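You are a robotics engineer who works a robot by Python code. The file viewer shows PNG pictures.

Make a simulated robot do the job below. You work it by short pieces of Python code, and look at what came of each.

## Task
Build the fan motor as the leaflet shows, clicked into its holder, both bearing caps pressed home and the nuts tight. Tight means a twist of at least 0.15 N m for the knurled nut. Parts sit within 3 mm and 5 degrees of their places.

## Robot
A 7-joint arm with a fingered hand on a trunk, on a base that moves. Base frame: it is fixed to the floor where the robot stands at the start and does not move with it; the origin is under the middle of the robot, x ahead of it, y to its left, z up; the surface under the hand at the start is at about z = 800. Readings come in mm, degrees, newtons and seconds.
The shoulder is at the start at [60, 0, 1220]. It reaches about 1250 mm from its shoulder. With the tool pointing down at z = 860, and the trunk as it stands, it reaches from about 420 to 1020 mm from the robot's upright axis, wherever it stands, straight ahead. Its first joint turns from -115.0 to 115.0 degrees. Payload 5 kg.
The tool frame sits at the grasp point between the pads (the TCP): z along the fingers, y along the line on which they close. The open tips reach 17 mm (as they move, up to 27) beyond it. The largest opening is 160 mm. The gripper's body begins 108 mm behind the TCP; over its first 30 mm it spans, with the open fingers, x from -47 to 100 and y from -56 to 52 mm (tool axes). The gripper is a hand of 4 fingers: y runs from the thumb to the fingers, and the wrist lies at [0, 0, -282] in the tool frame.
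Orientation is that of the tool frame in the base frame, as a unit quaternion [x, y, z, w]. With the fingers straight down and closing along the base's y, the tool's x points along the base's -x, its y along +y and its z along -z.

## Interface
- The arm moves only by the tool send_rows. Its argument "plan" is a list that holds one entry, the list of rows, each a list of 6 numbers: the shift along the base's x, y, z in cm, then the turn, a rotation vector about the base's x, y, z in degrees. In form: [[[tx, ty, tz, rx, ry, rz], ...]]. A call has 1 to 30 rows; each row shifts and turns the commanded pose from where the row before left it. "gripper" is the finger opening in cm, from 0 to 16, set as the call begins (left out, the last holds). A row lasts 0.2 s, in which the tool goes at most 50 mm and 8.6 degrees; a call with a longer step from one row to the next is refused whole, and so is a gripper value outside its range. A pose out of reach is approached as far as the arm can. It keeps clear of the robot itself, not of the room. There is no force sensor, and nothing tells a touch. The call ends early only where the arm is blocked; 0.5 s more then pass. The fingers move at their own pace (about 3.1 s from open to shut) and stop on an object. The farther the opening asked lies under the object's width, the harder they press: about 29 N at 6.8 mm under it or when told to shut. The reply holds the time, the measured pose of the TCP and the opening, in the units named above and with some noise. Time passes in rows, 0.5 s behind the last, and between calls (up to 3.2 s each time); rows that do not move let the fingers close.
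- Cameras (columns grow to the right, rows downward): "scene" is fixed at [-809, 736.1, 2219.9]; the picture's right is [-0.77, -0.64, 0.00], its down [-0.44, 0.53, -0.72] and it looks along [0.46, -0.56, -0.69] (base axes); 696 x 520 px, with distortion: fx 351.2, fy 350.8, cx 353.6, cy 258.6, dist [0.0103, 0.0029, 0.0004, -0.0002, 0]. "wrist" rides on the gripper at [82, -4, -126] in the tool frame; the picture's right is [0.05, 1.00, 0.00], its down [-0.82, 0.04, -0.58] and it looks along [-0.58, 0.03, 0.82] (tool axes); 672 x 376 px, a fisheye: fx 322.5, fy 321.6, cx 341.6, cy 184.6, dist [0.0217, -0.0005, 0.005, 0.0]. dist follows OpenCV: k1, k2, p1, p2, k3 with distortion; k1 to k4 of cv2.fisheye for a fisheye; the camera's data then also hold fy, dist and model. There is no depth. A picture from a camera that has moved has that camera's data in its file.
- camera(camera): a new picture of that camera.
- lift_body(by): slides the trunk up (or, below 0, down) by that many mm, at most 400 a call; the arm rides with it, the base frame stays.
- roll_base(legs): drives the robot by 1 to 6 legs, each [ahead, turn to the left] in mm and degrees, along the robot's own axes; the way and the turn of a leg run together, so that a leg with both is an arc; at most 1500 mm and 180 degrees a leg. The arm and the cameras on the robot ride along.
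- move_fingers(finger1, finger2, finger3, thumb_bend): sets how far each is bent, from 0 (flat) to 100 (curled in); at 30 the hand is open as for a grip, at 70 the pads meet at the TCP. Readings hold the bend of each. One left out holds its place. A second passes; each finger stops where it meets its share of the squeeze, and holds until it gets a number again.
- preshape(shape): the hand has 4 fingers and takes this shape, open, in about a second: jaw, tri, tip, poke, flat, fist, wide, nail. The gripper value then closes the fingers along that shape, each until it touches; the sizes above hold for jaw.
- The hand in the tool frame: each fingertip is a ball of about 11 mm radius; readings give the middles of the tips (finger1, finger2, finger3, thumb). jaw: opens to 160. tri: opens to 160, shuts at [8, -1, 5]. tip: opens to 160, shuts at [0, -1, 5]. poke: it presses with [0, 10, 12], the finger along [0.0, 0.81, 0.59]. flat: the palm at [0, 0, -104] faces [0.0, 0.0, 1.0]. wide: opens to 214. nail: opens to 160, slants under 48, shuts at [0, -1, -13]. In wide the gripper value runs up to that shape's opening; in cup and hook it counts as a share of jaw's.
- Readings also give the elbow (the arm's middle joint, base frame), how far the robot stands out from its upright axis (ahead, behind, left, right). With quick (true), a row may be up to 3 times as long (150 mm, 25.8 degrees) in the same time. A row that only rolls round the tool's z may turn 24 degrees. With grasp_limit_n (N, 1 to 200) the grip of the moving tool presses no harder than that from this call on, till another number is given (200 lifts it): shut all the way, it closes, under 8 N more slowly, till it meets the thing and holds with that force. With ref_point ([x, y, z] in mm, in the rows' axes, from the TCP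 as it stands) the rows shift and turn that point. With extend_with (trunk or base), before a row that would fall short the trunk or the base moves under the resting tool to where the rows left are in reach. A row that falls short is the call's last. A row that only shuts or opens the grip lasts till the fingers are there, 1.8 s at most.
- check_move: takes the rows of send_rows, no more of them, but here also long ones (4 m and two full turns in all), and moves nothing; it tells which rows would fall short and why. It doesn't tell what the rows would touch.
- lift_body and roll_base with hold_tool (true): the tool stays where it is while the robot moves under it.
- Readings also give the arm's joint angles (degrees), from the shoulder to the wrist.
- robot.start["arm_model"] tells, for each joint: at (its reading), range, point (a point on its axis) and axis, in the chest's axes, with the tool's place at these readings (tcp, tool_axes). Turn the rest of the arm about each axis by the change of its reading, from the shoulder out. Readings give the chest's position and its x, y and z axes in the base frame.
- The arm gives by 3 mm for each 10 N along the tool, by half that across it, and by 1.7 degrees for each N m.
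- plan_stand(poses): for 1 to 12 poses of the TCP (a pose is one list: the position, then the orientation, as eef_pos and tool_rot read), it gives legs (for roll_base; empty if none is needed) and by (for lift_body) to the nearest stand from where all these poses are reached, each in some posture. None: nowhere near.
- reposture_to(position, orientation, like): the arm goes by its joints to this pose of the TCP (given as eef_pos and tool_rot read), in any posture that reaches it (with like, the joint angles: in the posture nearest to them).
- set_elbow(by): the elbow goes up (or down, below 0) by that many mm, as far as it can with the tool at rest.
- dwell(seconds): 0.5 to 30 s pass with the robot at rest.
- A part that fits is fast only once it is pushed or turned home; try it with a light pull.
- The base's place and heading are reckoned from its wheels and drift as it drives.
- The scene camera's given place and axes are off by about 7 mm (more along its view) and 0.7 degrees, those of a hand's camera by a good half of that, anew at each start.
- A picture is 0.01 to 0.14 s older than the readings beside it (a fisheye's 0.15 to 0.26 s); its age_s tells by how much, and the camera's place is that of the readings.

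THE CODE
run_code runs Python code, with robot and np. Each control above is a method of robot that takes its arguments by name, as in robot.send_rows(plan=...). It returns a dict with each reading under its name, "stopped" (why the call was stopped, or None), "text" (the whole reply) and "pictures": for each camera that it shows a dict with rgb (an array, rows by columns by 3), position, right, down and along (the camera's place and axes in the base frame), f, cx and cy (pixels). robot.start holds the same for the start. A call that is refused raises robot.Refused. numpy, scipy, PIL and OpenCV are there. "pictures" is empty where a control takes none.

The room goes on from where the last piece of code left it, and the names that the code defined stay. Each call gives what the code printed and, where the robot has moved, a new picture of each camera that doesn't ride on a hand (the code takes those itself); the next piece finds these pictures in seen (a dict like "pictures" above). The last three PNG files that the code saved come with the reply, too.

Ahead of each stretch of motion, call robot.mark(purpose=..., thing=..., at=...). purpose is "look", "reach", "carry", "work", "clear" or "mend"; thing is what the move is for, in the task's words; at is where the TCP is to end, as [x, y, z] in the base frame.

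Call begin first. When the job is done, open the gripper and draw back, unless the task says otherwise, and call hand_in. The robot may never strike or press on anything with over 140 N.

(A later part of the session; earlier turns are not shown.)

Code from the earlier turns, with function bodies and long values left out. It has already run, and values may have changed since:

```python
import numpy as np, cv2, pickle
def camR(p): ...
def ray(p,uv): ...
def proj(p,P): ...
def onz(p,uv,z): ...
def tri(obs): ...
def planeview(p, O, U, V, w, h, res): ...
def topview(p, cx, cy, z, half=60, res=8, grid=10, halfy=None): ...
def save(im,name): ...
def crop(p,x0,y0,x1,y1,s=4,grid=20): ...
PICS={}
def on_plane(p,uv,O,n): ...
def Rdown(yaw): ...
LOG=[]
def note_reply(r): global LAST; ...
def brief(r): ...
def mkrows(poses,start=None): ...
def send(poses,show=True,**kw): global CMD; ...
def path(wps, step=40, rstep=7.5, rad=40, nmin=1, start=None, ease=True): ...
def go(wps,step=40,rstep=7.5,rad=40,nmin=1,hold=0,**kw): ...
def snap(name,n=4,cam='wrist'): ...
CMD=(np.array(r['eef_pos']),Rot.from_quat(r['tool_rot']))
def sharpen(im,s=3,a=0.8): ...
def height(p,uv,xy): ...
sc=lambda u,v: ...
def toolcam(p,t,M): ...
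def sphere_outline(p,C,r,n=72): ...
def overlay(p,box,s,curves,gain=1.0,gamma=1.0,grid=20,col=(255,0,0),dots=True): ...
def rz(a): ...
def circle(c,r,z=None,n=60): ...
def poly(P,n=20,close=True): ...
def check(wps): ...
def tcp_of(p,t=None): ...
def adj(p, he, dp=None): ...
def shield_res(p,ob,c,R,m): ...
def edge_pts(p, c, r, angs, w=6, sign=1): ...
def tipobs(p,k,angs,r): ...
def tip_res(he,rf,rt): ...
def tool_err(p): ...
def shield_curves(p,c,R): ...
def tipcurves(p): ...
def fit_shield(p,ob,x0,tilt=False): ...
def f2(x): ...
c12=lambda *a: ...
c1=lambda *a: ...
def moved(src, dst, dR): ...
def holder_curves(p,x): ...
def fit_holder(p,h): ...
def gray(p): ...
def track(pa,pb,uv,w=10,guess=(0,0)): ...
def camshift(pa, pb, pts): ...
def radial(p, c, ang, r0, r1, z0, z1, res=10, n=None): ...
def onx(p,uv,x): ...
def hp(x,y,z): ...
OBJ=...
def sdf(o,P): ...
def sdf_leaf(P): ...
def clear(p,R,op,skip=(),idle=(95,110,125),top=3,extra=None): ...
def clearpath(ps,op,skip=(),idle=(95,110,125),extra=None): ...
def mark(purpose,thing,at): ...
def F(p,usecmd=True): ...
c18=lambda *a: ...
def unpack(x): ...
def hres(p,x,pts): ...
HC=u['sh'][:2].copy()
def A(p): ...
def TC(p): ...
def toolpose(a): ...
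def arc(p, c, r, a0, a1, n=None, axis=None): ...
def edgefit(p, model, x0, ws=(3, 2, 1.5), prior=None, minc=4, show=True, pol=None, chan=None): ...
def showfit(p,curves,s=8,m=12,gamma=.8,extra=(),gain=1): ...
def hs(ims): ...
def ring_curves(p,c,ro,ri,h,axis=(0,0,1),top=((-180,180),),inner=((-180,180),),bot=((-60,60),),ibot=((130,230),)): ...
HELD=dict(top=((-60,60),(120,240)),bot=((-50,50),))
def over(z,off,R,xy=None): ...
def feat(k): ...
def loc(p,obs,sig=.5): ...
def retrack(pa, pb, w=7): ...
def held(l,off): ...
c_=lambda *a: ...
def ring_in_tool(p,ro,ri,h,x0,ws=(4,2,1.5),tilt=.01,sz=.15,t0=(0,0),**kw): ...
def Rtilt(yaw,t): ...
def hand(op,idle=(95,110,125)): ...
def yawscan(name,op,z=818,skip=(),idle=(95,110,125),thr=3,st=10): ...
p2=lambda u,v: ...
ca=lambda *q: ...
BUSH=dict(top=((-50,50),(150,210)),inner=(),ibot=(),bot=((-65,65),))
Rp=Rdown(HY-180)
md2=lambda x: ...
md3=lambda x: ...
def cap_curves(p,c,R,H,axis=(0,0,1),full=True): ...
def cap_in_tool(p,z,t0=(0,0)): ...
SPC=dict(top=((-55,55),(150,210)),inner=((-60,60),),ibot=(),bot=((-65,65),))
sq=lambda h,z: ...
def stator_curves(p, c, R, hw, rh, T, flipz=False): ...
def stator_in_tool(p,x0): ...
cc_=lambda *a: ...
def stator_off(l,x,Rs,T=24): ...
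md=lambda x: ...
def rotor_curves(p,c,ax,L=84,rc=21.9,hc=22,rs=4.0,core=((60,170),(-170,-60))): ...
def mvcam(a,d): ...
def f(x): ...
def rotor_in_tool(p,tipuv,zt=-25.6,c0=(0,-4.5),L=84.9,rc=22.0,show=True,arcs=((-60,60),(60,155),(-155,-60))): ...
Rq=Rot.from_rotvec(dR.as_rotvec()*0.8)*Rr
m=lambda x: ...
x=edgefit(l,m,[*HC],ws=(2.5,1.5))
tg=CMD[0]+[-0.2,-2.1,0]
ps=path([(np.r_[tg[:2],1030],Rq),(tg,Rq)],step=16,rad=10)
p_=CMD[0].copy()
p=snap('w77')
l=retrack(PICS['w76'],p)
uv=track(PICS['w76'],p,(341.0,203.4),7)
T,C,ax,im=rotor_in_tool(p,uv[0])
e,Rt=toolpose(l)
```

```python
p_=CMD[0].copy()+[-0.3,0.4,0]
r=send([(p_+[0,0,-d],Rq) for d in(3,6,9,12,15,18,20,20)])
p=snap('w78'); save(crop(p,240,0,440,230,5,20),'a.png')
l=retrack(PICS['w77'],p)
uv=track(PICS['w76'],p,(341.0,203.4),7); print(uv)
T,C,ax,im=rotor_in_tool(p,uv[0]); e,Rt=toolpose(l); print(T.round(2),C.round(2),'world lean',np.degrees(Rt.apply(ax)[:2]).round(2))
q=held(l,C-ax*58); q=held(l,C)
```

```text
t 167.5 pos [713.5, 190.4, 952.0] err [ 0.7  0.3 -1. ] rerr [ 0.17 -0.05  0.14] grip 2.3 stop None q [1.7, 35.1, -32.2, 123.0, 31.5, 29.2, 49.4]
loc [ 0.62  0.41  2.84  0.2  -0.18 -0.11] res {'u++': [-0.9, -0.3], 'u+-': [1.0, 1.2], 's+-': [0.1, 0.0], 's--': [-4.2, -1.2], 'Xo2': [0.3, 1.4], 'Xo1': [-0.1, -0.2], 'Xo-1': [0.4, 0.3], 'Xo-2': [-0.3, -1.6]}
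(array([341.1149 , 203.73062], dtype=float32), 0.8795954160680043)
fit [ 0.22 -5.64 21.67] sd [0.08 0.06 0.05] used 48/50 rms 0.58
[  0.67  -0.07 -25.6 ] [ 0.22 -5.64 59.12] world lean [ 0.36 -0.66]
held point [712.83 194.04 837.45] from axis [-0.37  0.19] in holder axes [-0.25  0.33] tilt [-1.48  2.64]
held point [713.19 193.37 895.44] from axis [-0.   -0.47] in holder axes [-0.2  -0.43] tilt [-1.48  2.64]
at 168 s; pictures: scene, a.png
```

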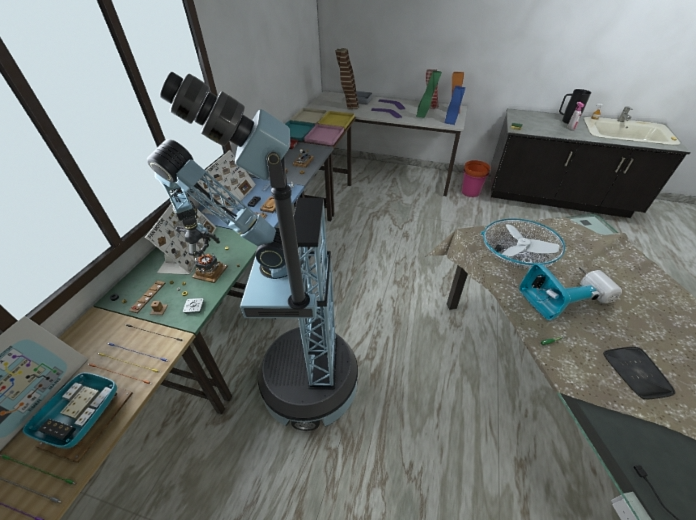

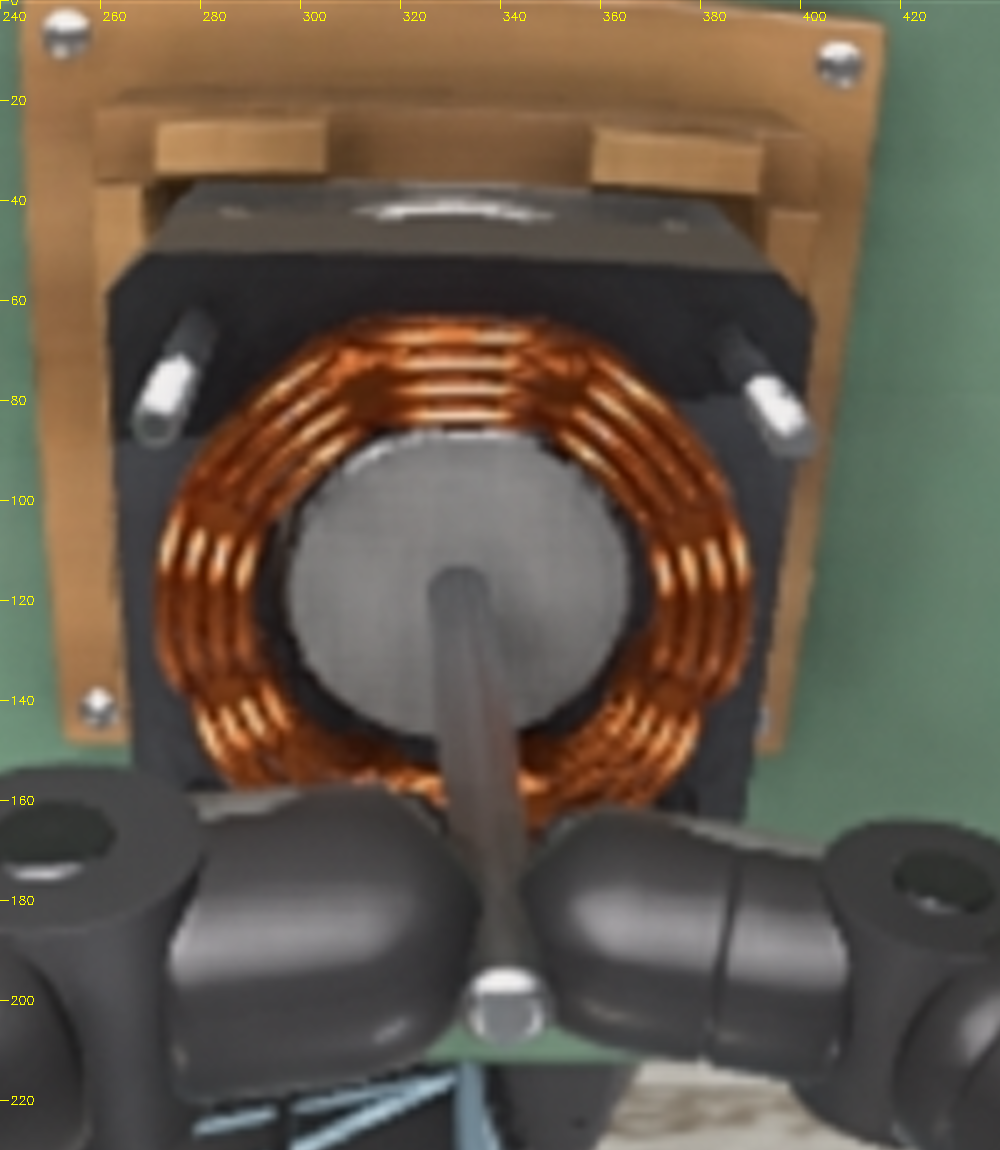

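```python
ks=['u++','u+-','s++','s+-','s-+','Xo2','Xo1','Xo-1','Xo-2']
save(overlay(p,(240,-2,420,170),7,[proj(l,feat(k)) for k in ks],gamma=.7,grid=10),'a.png')
```

```text
at 168 s; pictures: a.png
```

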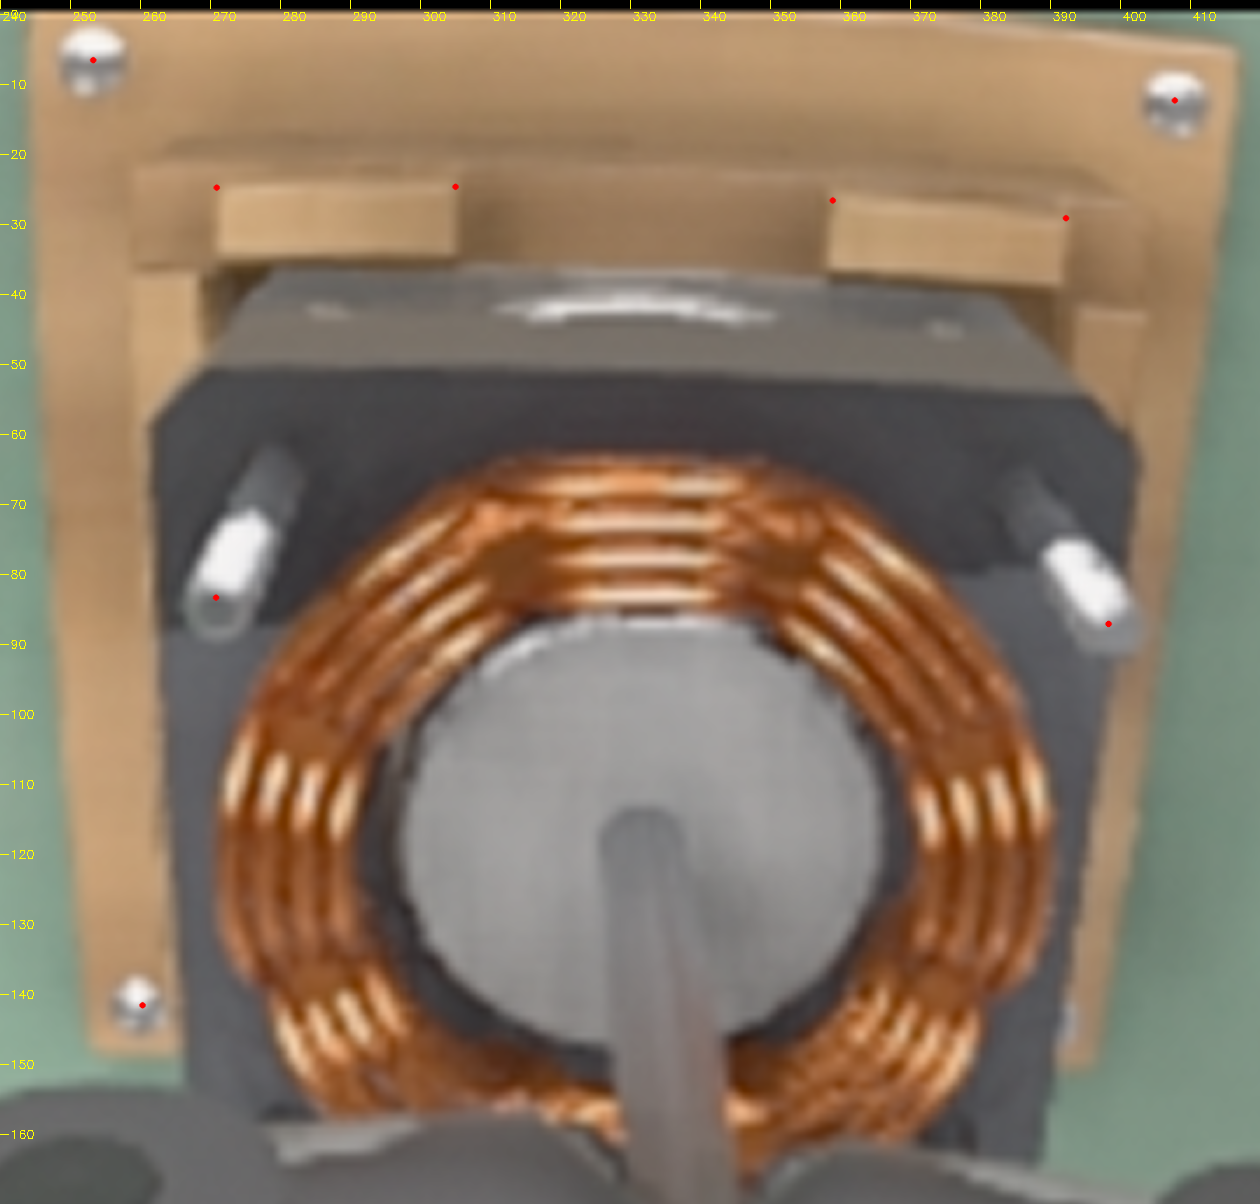

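```python
l=loc(p,{'u++':(270.8,85.2),'u+-':(398.3,88.0),'s++':(253.2,6.8),'s+-':(407.8,12.8),'s-+':(259.7,141.7),'Xo2':(271,24.2),'Xo1':(305,24),'Xo-1':(358.7,26),'Xo-2':(392.2,28.6)})
q=held(l,C)
t=TC(PICS['w74']); T4,C4,ax4,_=rotor_in_tool(PICS['w74'],(341.0,203.6))
m=lambda x:[arc(t,C4-ax4*x[0],22,-50,50,axis=ax4)]
x=edgefit(t,m,[23],ws=(3,1.5)); save(showfit(t,m(x),10),'a.png')
```

```text
loc [ 0.96  0.61  2.39  0.01  0.   -0.03] res {'u++': [-0.1, -1.1], 'u+-': [0.2, -0.0], 's++': [-0.3, -0.6], 's+-': [0.0, -0.6], 's-+': [0.2, -0.3], 'Xo2': [-0.4, 0.5], 'Xo1': [-0.1, 0.6], 'Xo-1': [0.2, 0.6], 'Xo-2': [0.1, 0.6]}
held point [713.34 193.37 894.99] from axis [ 0.15 -0.48] in holder axes [-0.06 -0.49] tilt [-1.29  2.83]
fit [ 0.88 -5.06 21.84] sd [0.07 0.08 0.06] used 45/50 rms 0.46
fit [16.95] sd [0.34] used 14/16 rms 0.32
at 168 s; pictures: a.png
```

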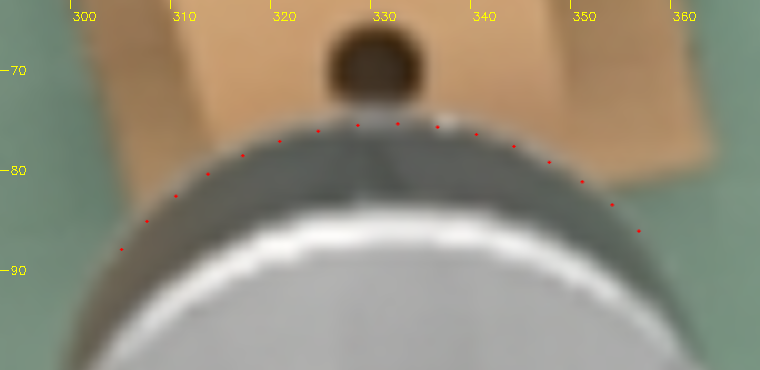

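```python
p_=CMD[0].copy()
r=send([(p_+[0,0,-d],Rq) for d in(2,4,4)])
p=snap('w79'); save(crop(p,240,0,440,230,5,20),'a.png')
l=retrack(PICS['w78'],p)
uv=track(PICS['w78'],p,(341.0,203.4),7); print(uv)
T,C,ax,im=rotor_in_tool(p,uv[0]); e,Rt=toolpose(l); print(T.round(2),C.round(2),'world lean',np.degrees(Rt.apply(ax)[:2]).round(2))
q=held(l,C); print(track(PICS['w78'],p,(331.5,116),6))
```

```text
t 168.2 pos [713.7, 190.4, 949.5] err [0.9 0.3 0.5] rerr [ 0.17 -0.05  0.14] grip 2.7 stop None q [1.9, 35.2, -32.0, 122.9, 31.7, 29.1, 49.2]
loc [ 1.18  0.49  1.65 -0.03  0.02 -0.02] res {'u++': [0.1, -0.5], 'u+-': [-0.1, -0.2], 's++': [-0.4, -0.6], 's+-': [0.1, -0.9], 's-+': [0.1, -0.1], 'Xo2': [-0.3, 0.5], 'Xo1': [-0.3, 0.4], 'Xo-1': [0.4, 0.7], 'Xo-2': [0.3, 1.0]}
(array([341.51526, 204.64722], dtype=float32), 0.9477933684831988)
fit [ 0.04 -5.75 21.54] sd [0.09 0.06 0.05] used 46/50 rms 0.42
[  0.19   0.12 -25.6 ] [ 0.04 -5.75 59.1 ] world lean [ 0.5 -0.7]
held point [713.15 193.13 891.78] from axis [-0.05 -0.71] in holder axes [-0.34 -0.63] tilt [-1.25  2.85]
(array([331.59735, 115.86459], dtype=float32), 0.9904281182894353)
at 168 s; pictures: scene, a.png
```

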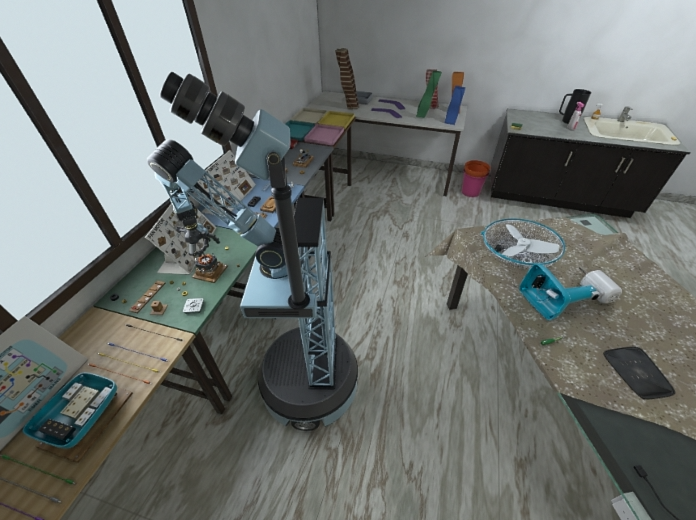

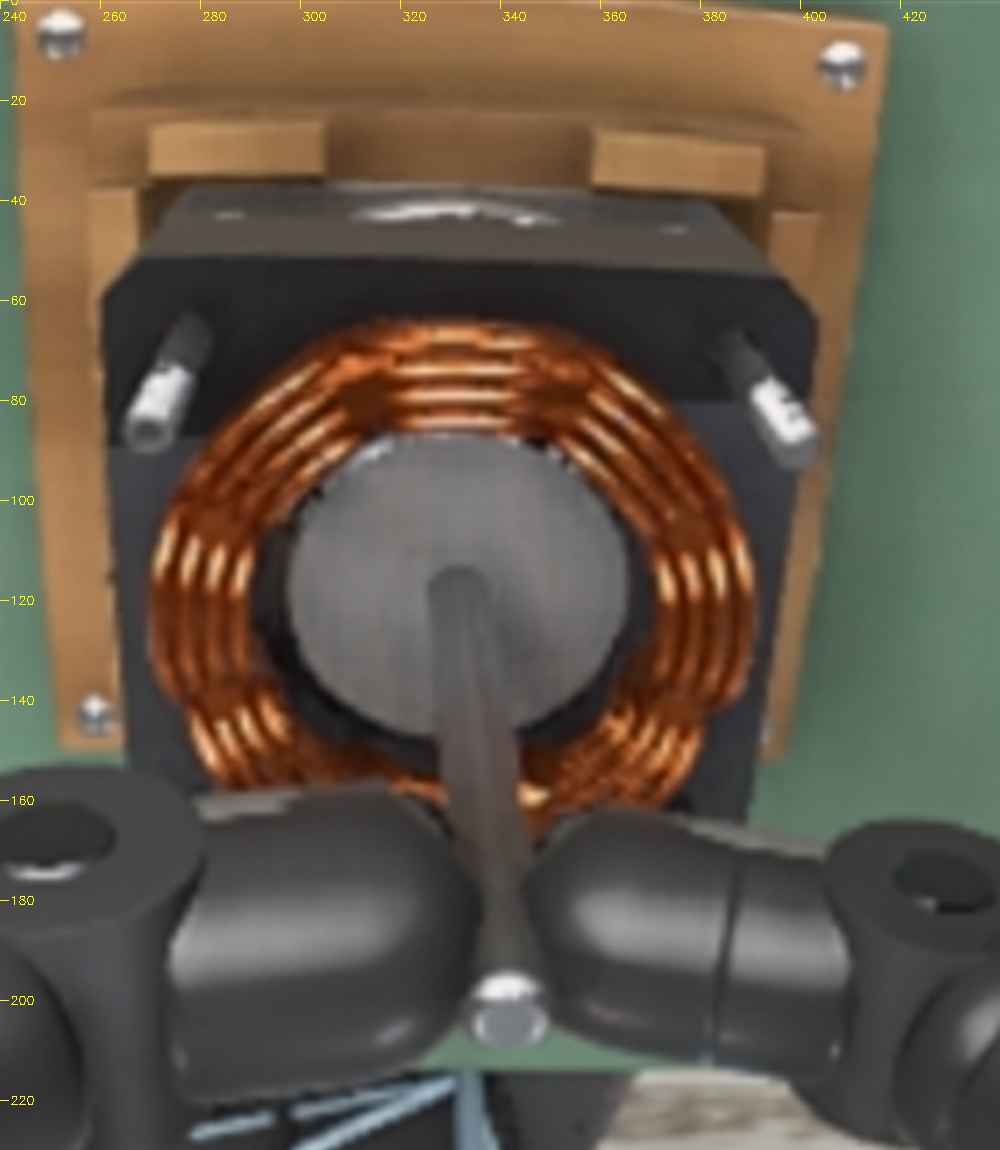

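```python
p_=CMD[0].copy()
r=send([(p_+[0,0,-d],Rq) for d in(2,3,3)])
p=snap('w80'); save(crop(p,240,0,440,230,5,20),'a.png')
l=retrack(PICS['w79'],p)
uv=track(PICS['w78'],p,(341.0,203.4),7); print(uv)
T,C,ax,im=rotor_in_tool(p,uv[0]); e,Rt=toolpose(l); print(T.round(2),C.round(2),'world lean',np.degrees(Rt.apply(ax)[:2]).round(2))
q=held(l,C); print(track(PICS['w78'],p,(331.5,116),6))
for n in('w78','w79','w80'): print(n,[track(PICS['w78'],PICS[n],u,7)[0].round(2) for u in((331.5,116),(330,66),(270.8,82),(398,85),(281,112),(381,114))])
```

```text
t 168.9 pos [714.0, 190.6, 948.9] err [1.2 0.5 2.9] rerr [ 0.19 -0.16  0.14] grip 3.8 stop None q [2.1, 35.3, -31.8, 122.9, 31.8, 28.9, 49.1]
loc [ 1.5   0.72  2.35 -0.03  0.09  0.02] res {'u++': [0.0, -0.9], 'u+-': [-0.0, -0.2], 's++': [-0.4, -0.7], 's+-': [0.0, -0.8], 's-+': [0.1, -0.0], 'Xo2': [-0.4, 0.6], 'Xo1': [-0.1, 0.9], 'Xo-1': [0.4, 0.6], 'Xo-2': [0.3, 0.5]}
(array([341.71033, 205.97023], dtype=float32), 0.9871711563948491)
fit [-1.23 -5.48 21.5 ] sd [0.09 0.06 0.06] used 48/50 rms 0.53
[ -0.5    0.23 -25.6 ] [-1.23 -5.48 59.1 ] world lean [ 0.74 -0.51]
held point [712.79 192.68 890.84] from axis [-0.4  -1.16] in holder axes [-0.85 -0.89] tilt [-1.32  2.79]
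(array([331.88876, 117.41116], dtype=float32), 0.9887406576951213)
w78 [array([331.54, 115.95], dtype=float32), array([330.09,  65.9 ], dtype=float32), array([270.76,  82.04], dtype=float32), array([398.07,  85.04], dtype=float32), array([280.97, 112.08], dtype=float32), array([381.08, 114.11], dtype=float32)]
w79 [array([331.51, 115.83], dtype=float32), array([330.79,  66.5 ], dtype=float32), array([269.29,  83.49], dtype=float32), array([399.29,  87.08], dtype=float32), array([280.06, 113.72], dtype=float32), array([381.57, 115.81], dtype=float32)]
w80 [array([331.8, 117.4], dtype=float32), array([331.56,  68.72], dtype=float32), array([269.09,  85.78], dtype=float32), array([399.43,  88.68], dtype=float32), array([280.07, 115.51], dtype=float32), array([381.76, 117.59], dtype=float32)]
at 169 s; pictures: scene, a.png
```

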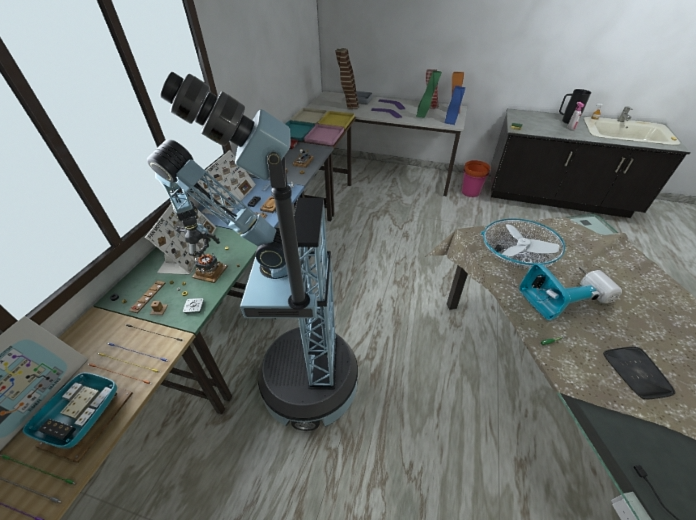

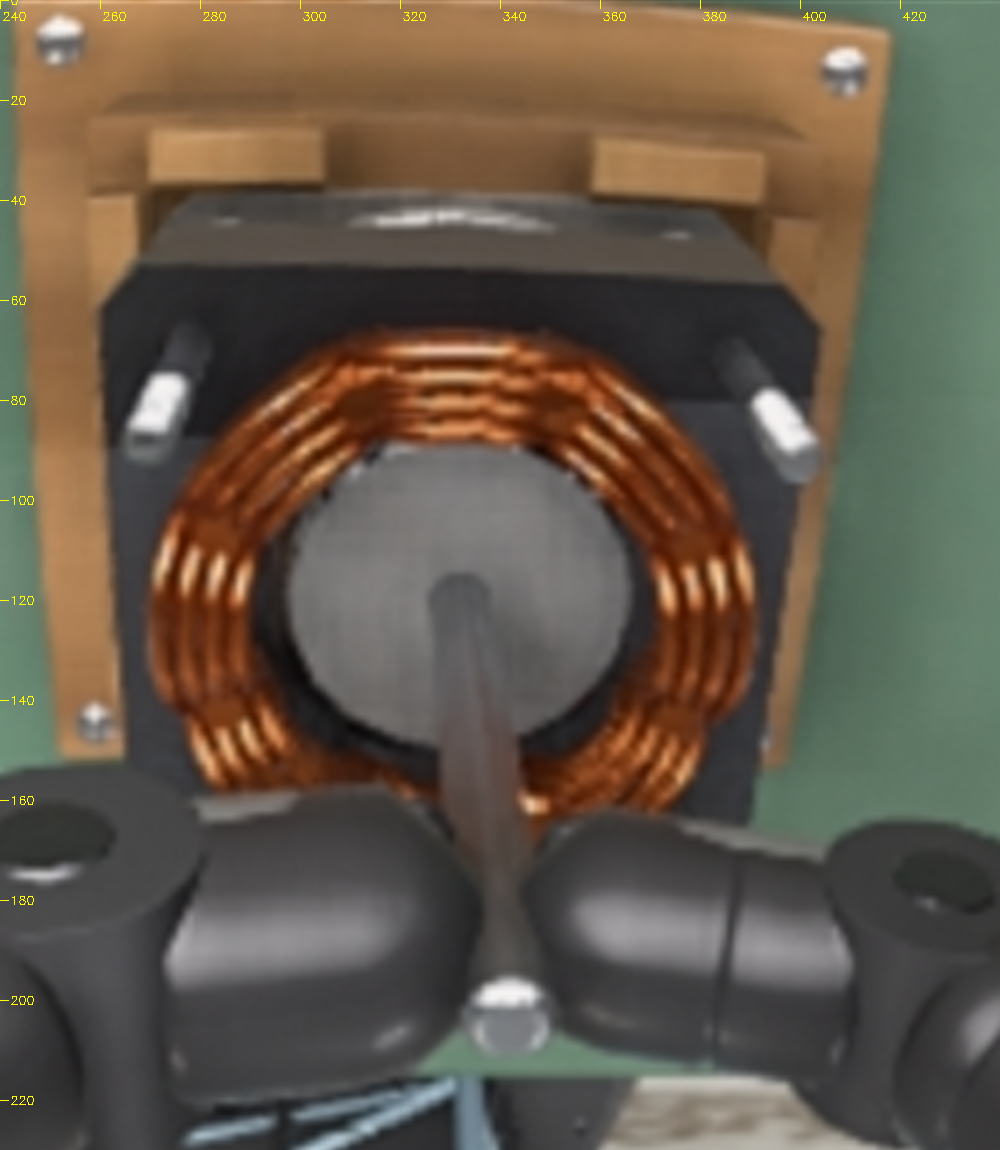

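```python
OBJ['shaft']=(HC[0],HC[1],5,800,978)
yawscan('spacerB',25,807.5,idle=(100,125),thr=2)
for n in ('w70','w72','w74'):
    a=A(PICS[n]); 
    try:
        q=proj(a,[722,380,810.7])[0]; m=lambda x:[arc(a,[x[0],x[1],810.7],7.55,70,290),arc(a,[x[0],x[1],810.7],4.2,-180,180,20)]
        edgefit(a,m,[722,380],ws=(4,2,1.5))
    except Exception as e: print(e)
for L in LOG:
    if 116<=L['t']<=126: print(L['t'],L['eef_pos'],L['tool_rot'],L['grip_width'])
```

```text
spacerB [(-240, 7.7, 'feltB'), (-230, 12.0, 'feltB'), (-220, 8.8, 'hbase'), (-110, 6.5, 'feltB')]
fit [719.64 380.32] sd [0.11 0.1 ] used 56/56 rms 0.30
fit [718.9  379.07] sd [0.08 0.1 ] used 56/56 rms 0.35
fit [722.41 380.96] sd [0.22 0.19] used 48/56 rms 0.78
116.0 [592.8, 210.4, 806.6] [0.975, -0.224, 0.001, -0.001] 24.6
118.0 [592.4, 210.5, 806.9] [0.975, -0.224, 0.001, -0.001] 6.8
119.4 [593.2, 211.3, 842.3] [0.975, -0.223, 0.001, -0.002] 6.8
122.6 [713.6, 192.5, 871.3] [0.977, 0.213, 0.0, -0.002] 6.8
123.5 [713.7, 191.7, 870.2] [0.977, 0.213, 0.001, -0.003] 6.8
125.0 [714.1, 191.5, 862.9] [0.977, 0.213, 0.0, -0.003] 7.5
at 169 s; pictures: none, as the robot has not moved
```

```python
p_=CMD[0].copy()
mark('clear','rotor',[p_[0],p_[1],1005])
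r=send([(p_+[0,0,4],Rq)],show=False)
ps=[(p_+[0,0,5],Rq)]*3+path([(p_+[0,0,35],Rq),(np.array([p_[0],p_[1]+2,1005]),Rp)],step=22,start=(p_+[0,0,5],Rq))
r=send(ps+[ps[-1]],gripper=2.5,grasp_limit_n=200)
p=snap('w81'); save(crop(p,240,0,440,230,5,20),'a.png')
```

```text
t 171.4 pos [712.9, 193.6, 1004.7] err [ 0.1  1.5 -0.3] rerr [ 0.36 -0.04  0.11] grip 25.8 stop None q [1.1, 29.9, -34.6, 121.9, 29.0, 36.2, 50.1]
at 171 s; pictures: scene, a.png
```

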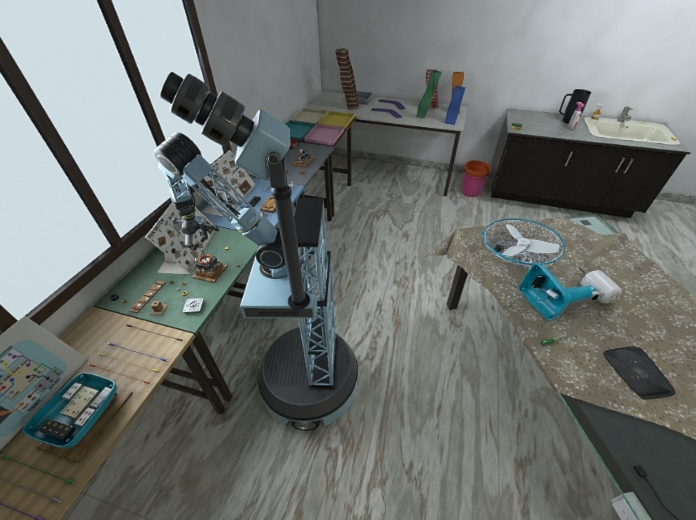

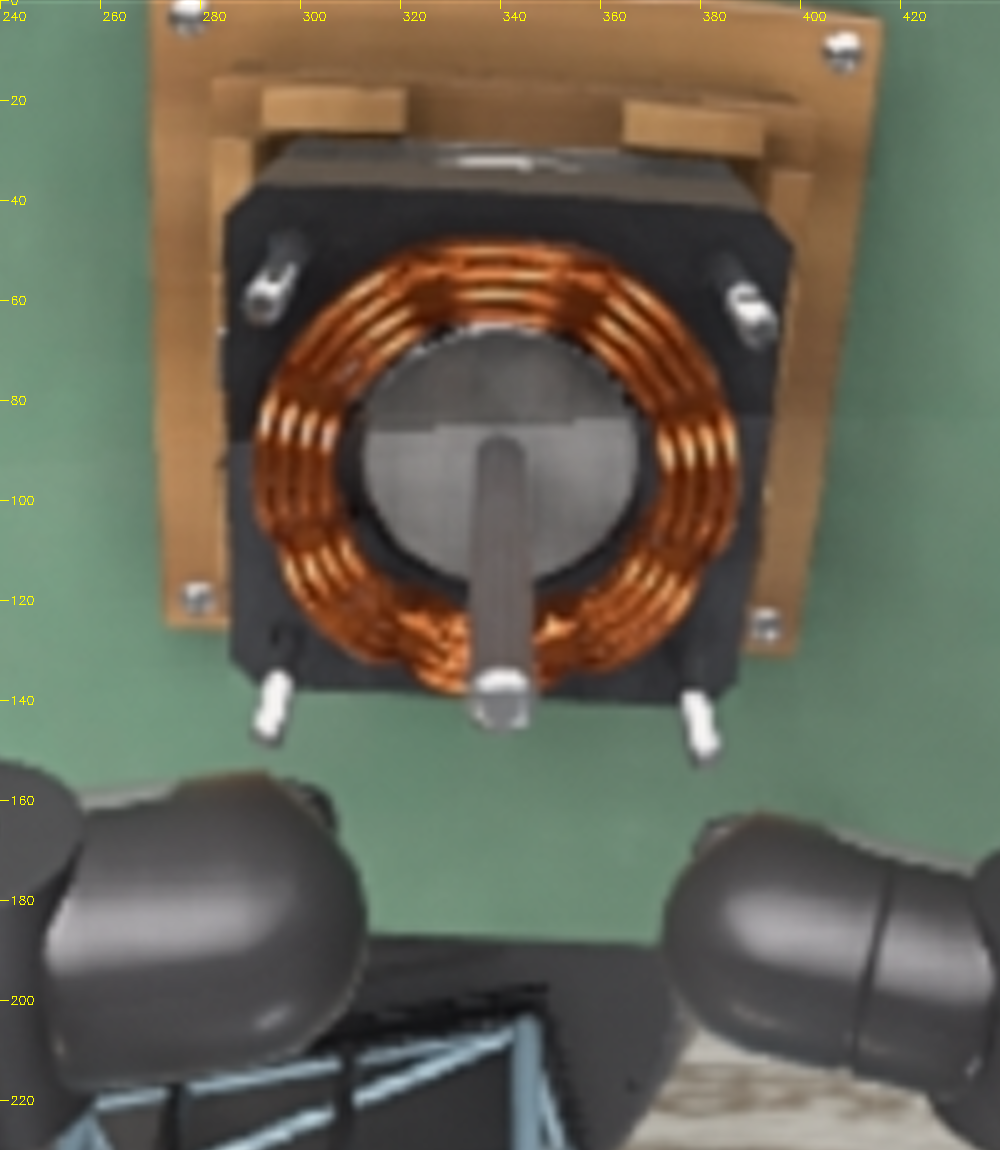

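```python
p=PICS['w81']; a=A(p)
ks=['u++','u+-','u-+','u--','s++','s+-','s-+','s--','Xo2','Xo1','Xo-1','Xo-2']
save(overlay(p,(265,-2,420,160),8,[proj(a,feat(k)) for k in ks],gamma=.8,grid=10),'a.png')
print({k:proj(a,feat(k))[0].round(1).tolist() for k in ks})
Rs=Rdown(-230); tgs=np.array([720.3,380.2,845])
wps=[(np.array([716,280,1005]),Rdown(-190)),(np.array([720,372,930]),Rs),(tgs,Rs)]
ps=path(wps,step=42,rstep=8,rad=60); print(len(ps),clearpath(ps,25,idle=(125,)))
check(wps)
```

```text
{'u++': [293.3, 58.6], 'u+-': [393.3, 64.1], 'u-+': [294.2, 145.3], 'u--': [382.0, 149.6], 's++': [278.5, 1.2], 's+-': [409.9, 8.7], 's-+': [280.3, 118.1], 's--': [394.5, 123.7], 'Xo2': [293.5, 16.1], 'Xo1': [321.8, 16.8], 'Xo-1': [366.5, 19.3], 'Xo-2': [394.5, 21.9]}
13 [(10.8, 'shaft'), (31.2, 'stud1'), (33.5, 'spacerB'), (40.2, 'nutB'), (41.4, 'feltB')]
every row is in reach
fingertips at the last pose, as now bent (base frame): [[649.0, 281.0, 853.0], [703.0, 366.0, 856.0], [607.0, 324.0, 858.0], [740.0, 397.0, 858.0]]
at 171 s; pictures: scene, a.png
```

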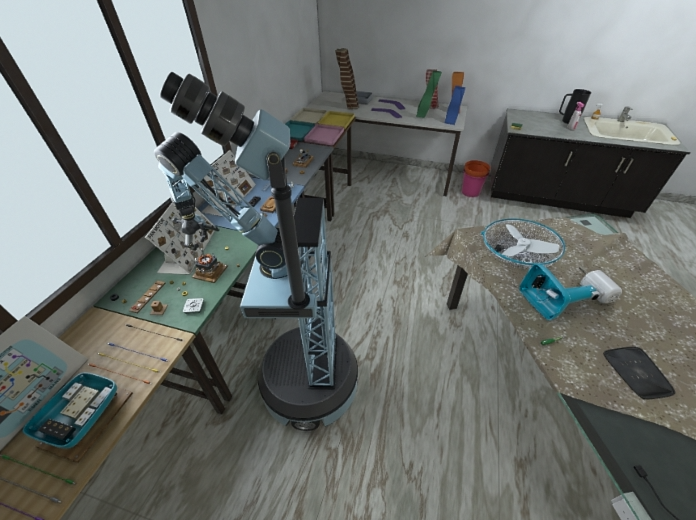

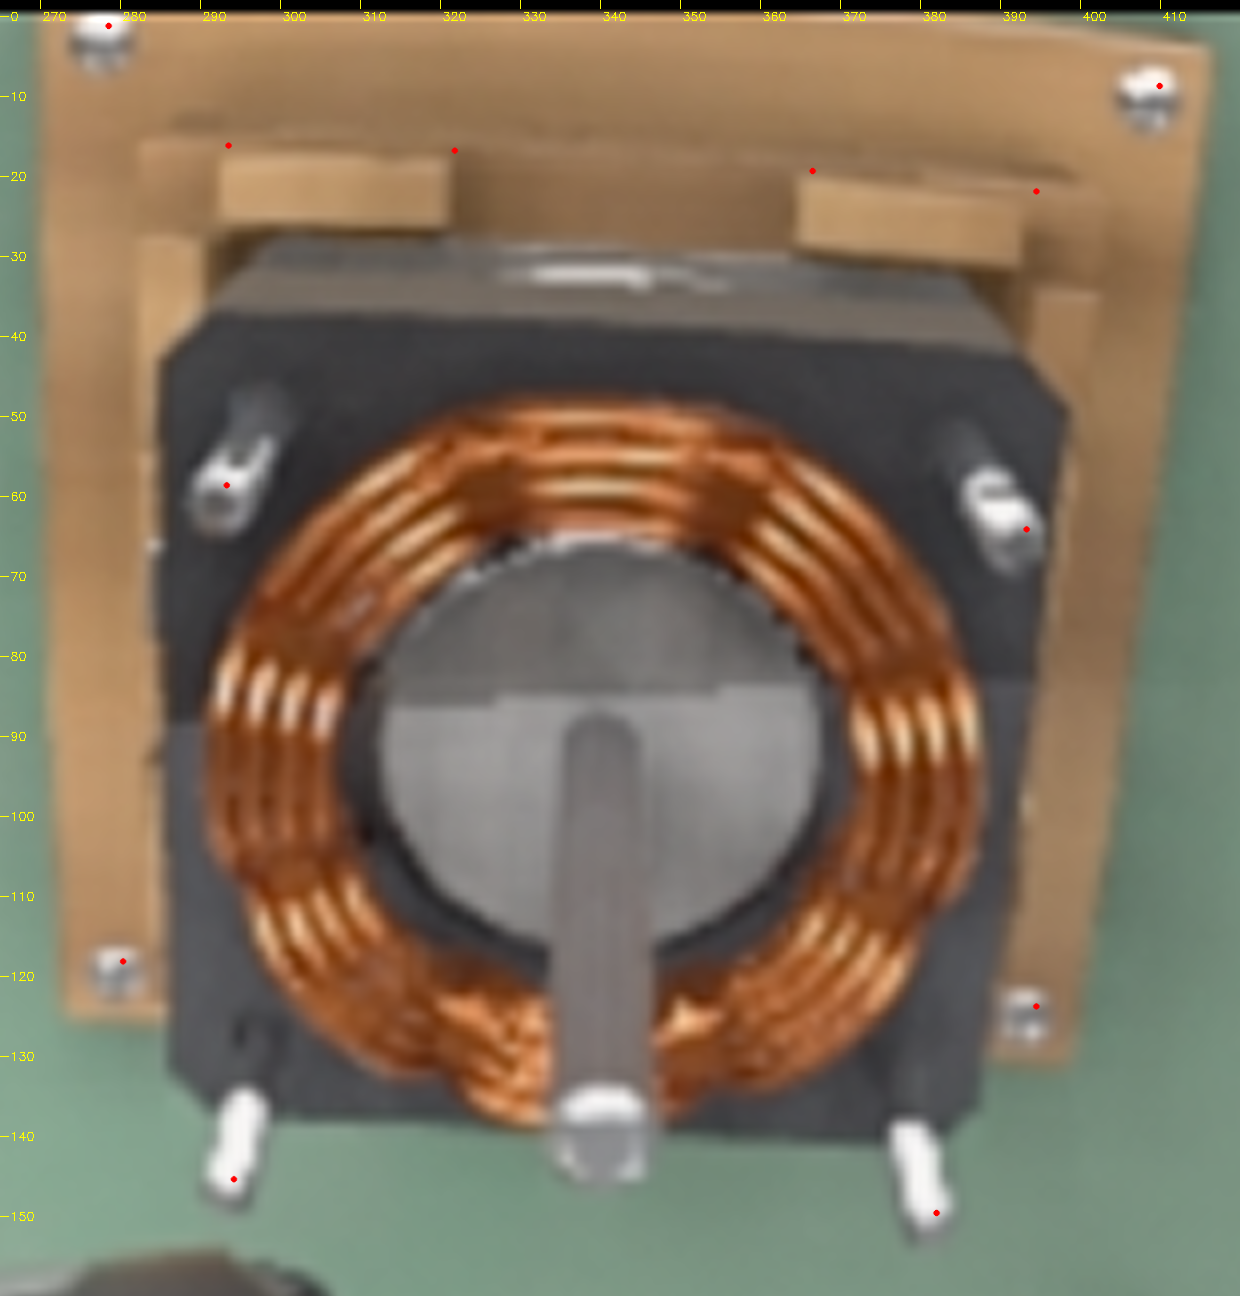

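```python
l=loc(p,{'u++':(291.8,61.0),'u+-':(391.6,66.3),'u-+':(293.2,146.6),'u--':(380.9,150.8),'s++':(277.6,2.9),'s+-':(408.5,10.3),'s-+':(279.4,119.3),'s--':(393.2,124.8),'Xo2':(292.4,17.3),'Xo1':(321,17.8),'Xo-1':(364.9,20.1),'Xo-2':(393,22.8)})
for z in(975,977,979): print(z,onz(l,(340,142.2),z)[0][:2]-HC)
TIPOBS=[(l,(340,142.2))]
wps=[(np.array([716,320,1012]),Rdown(-195)),(np.array([720,377,925]),Rs),(tgs,Rs)]
ps=path(wps,step=42,rstep=8,rad=50); print(len(ps),clearpath(ps,25,idle=(125,)))
mark('reach','white spacer',[720.3,380.2,807.5])
r=send(ps+[ps[-1]]*2)
p=snap('w82'); save(crop(p,200,40,480,260,4,20),'a.png')
```

```text
loc [ 1.57 -0.11  0.28 -0.08 -0.02 -0.01] res {'u++': [0.2, -0.5], 'u+-': [0.0, -0.4], 'u-+': [-0.1, 0.2], 'u--': [-0.3, 0.1], 's++': [-0.1, -0.3], 's+-': [0.1, -0.4], 's-+': [0.1, -0.1], 's--': [0.2, -0.2], 'Xo2': [-0.0, 0.4], 'Xo1': [-0.4, 0.5], 'Xo-1': [0.3, 0.6], 'Xo-2': [0.1, 0.4]}
975 [-0.18193816 -0.71378857]
977 [ 0.76898    -0.21758237]
979 [1.71989817 0.27862383]
13 [(19.9, 'shaft'), (33.5, 'spacerB'), (39.9, 'stud1'), (40.2, 'nutB'), (41.4, 'feltB')]
t 174.5 pos [719.9, 381.3, 843.8] err [-0.4  1.1 -1.2] rerr [-0.05 -0.1   0.46] grip 26.0 stop None q [-17.5, 54.5, -38.2, 110.8, 57.8, 36.4, 121.5]
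at 175 s; pictures: scene, a.png
```

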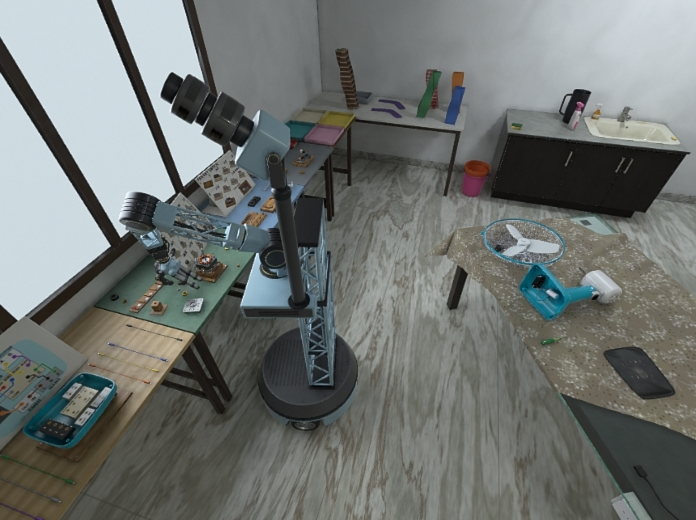

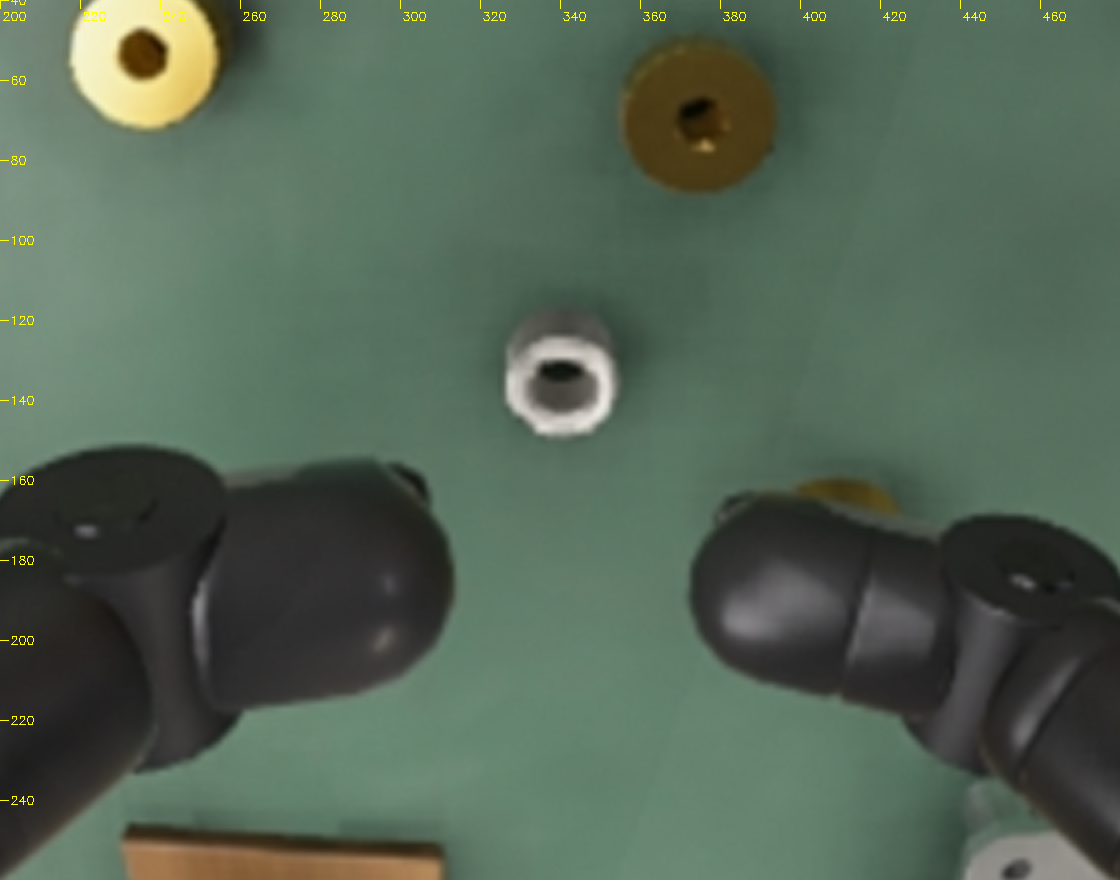

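```python
print(BUSH,SPC,HELD)
import dis
a=A(p); e,Rt=toolpose(a); print(e)
m=lambda x:[arc(a,[x[0],x[1],x[2]],7.55,-180,180),arc(a,[x[0],x[1],x[2]],4.2,-180,180,24),arc(a,[x[0],x[1],x[3]],7.55,-55,55)]
x=edgefit(a,m,[720,380,810.7,800],ws=(4,2,1.5),prior=lambda x:np.array([(x[3]-800)/.1]))
save(showfit(a,m(x),14),'a.png'); print(Rt.inv().apply(x[:3]-e))
for k,uv in(('nutB',(374,68.5)),('nutC',(236,53))): print(k,onz(a,uv,813))
```

```text
{'top': ((-50, 50), (150, 210)), 'inner': (), 'ibot': (), 'bot': ((-65, 65),)} {'top': ((-55, 55), (150, 210)), 'inner': ((-60, 60),), 'ibot': (), 'bot': ((-65, 65),)} {'top': ((-60, 60), (120, 240)), 'bot': ((-50, 50),)}
[719.68997678 380.94699332 843.93491174]
fit [720.31 380.7  810.9  800.03] sd [0.09 0.11 0.25 0.11] used 95/102 rms 0.52
[ 0.5714072  -0.28453305 33.03365833]
nutB [[735.51595636 340.40853731 813.        ]]
nutC [[792.05226508 380.28612695 813.        ]]
at 175 s; pictures: a.png
```

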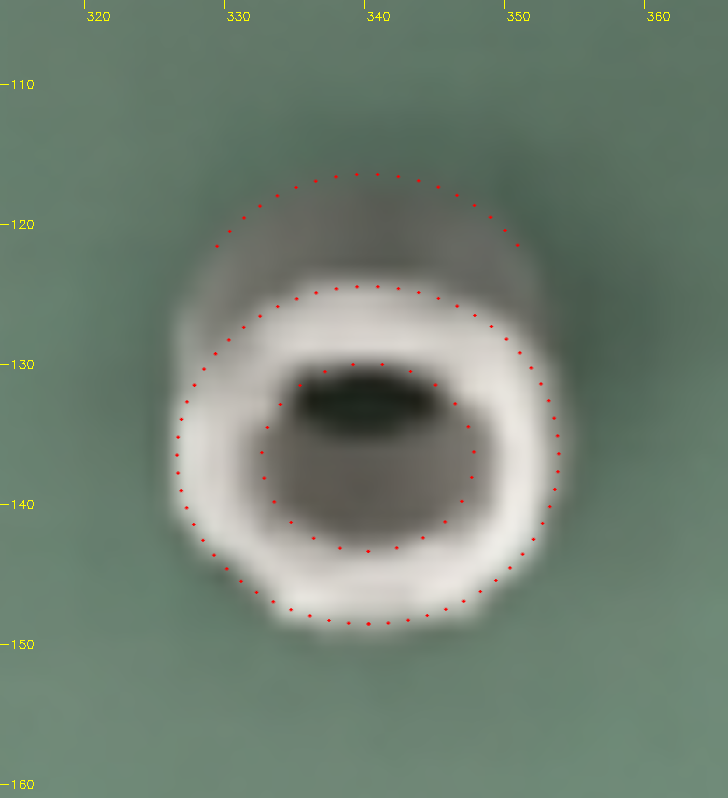

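```python
tg=CMD[0]+Rs.apply([0.5,1.0,0]); tg[2]=807.8
ps=path([(tg,Rs)],step=14); r=send(ps+[ps[-1]])
p=snap('w83',2)
r=send([(tg,Rs)]*5,gripper=0,grasp_limit_n=5)
p=snap('w84')
save(hs([crop(PICS[n],290,130,390,220,6,10) for n in('w83','w84')]),'a.png')
```

```text
t 175.8 pos [720.0, 380.3, 806.6] err [ 0.1  1.1 -1.2] rerr [ 0.06 -0.15  0.46] grip 26.0 stop None q [-15.3, 57.4, -35.2, 109.8, 60.5, 33.8, 119.3]
t 178.2 pos [719.5, 379.2, 807.0] err [-0.4  0.  -0.8] rerr [-0.32  0.4   0.35] grip 5.3 stop None q [-15.5, 57.5, -35.6, 109.6, 59.9, 34.6, 119.9]
at 178 s; pictures: scene, a.png
```

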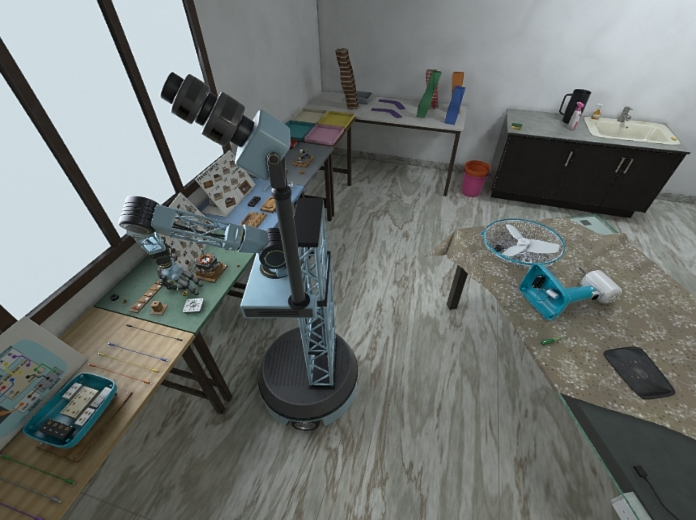

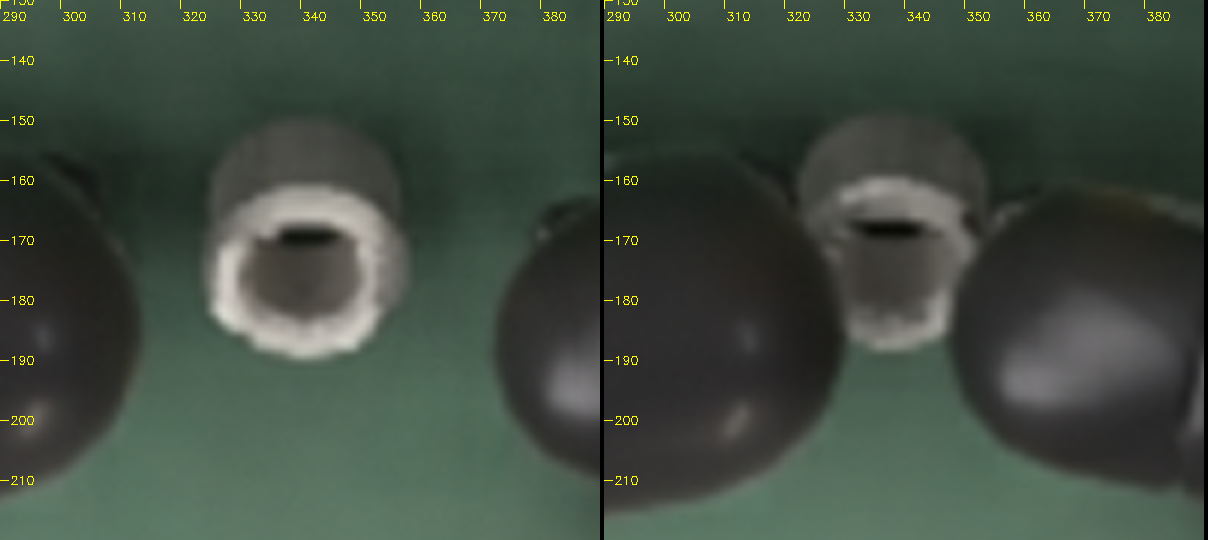

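```python
OBJ.pop('spacerB',None)
x,bot,im=ring_in_tool(p,7.55,4.2,10.7,[0.5,-1.4,-3.8],tilt=8,**SPC); print(x,bot); save(im,'b.png')
Rh=Rdown(-200); p_=CMD[0].copy()
tgh=np.r_[HC+[0.7,-0.3],0]-Rh.apply([bot[0],bot[1],0])-np.array([0.2,1.0,0]); tgh[2]=1010
lift=[(p_+[0,0,d],Rs) for d in(5,14,28)]
wps=[(np.array([720,372,930]),Rs),(np.array([717,330,1018]),Rdown(-215)),(tgh,Rh)]
ps=lift+path(wps,step=40,rstep=6,rad=50,start=lift[-1]); print(len(ps),clearpath(ps[3:],6,idle=(95,110)))
mark('carry','white spacer',[tgh[0],tgh[1],972])
r=send(ps+[ps[-1]]*2)
p=snap('w85'); save(crop(p,240,0,440,230,5,20),'a.png')
```

```text
fit [ 1.46 -1.53 -5.59  2.17 -0.41] sd [0.47 0.08 0.78 0.46 0.63] used 66/69 rms 0.51
bottom in tool [ 1.06 -1.45  5.1 ]
[ 1.46368793 -1.52885147 -5.59136116  2.16611943 -0.41159737] [ 1.05946383 -1.45204241  5.10072485]
13 [(25.4, 'shaft'), (43.0, 'hblock'), (44.1, 'front'), (45.0, 'feltB'), (45.4, 'hbase')]
t 181.7 pos [713.1, 192.6, 1009.1] err [ 0.9  1.1 -0.9] rerr [ 0.34 -0.06 -0.04] grip 5.3 stop None q [-7.3, 33.0, -45.6, 121.9, 37.9, 39.9, 87.0]
at 182 s; pictures: scene, b.png, a.png
```

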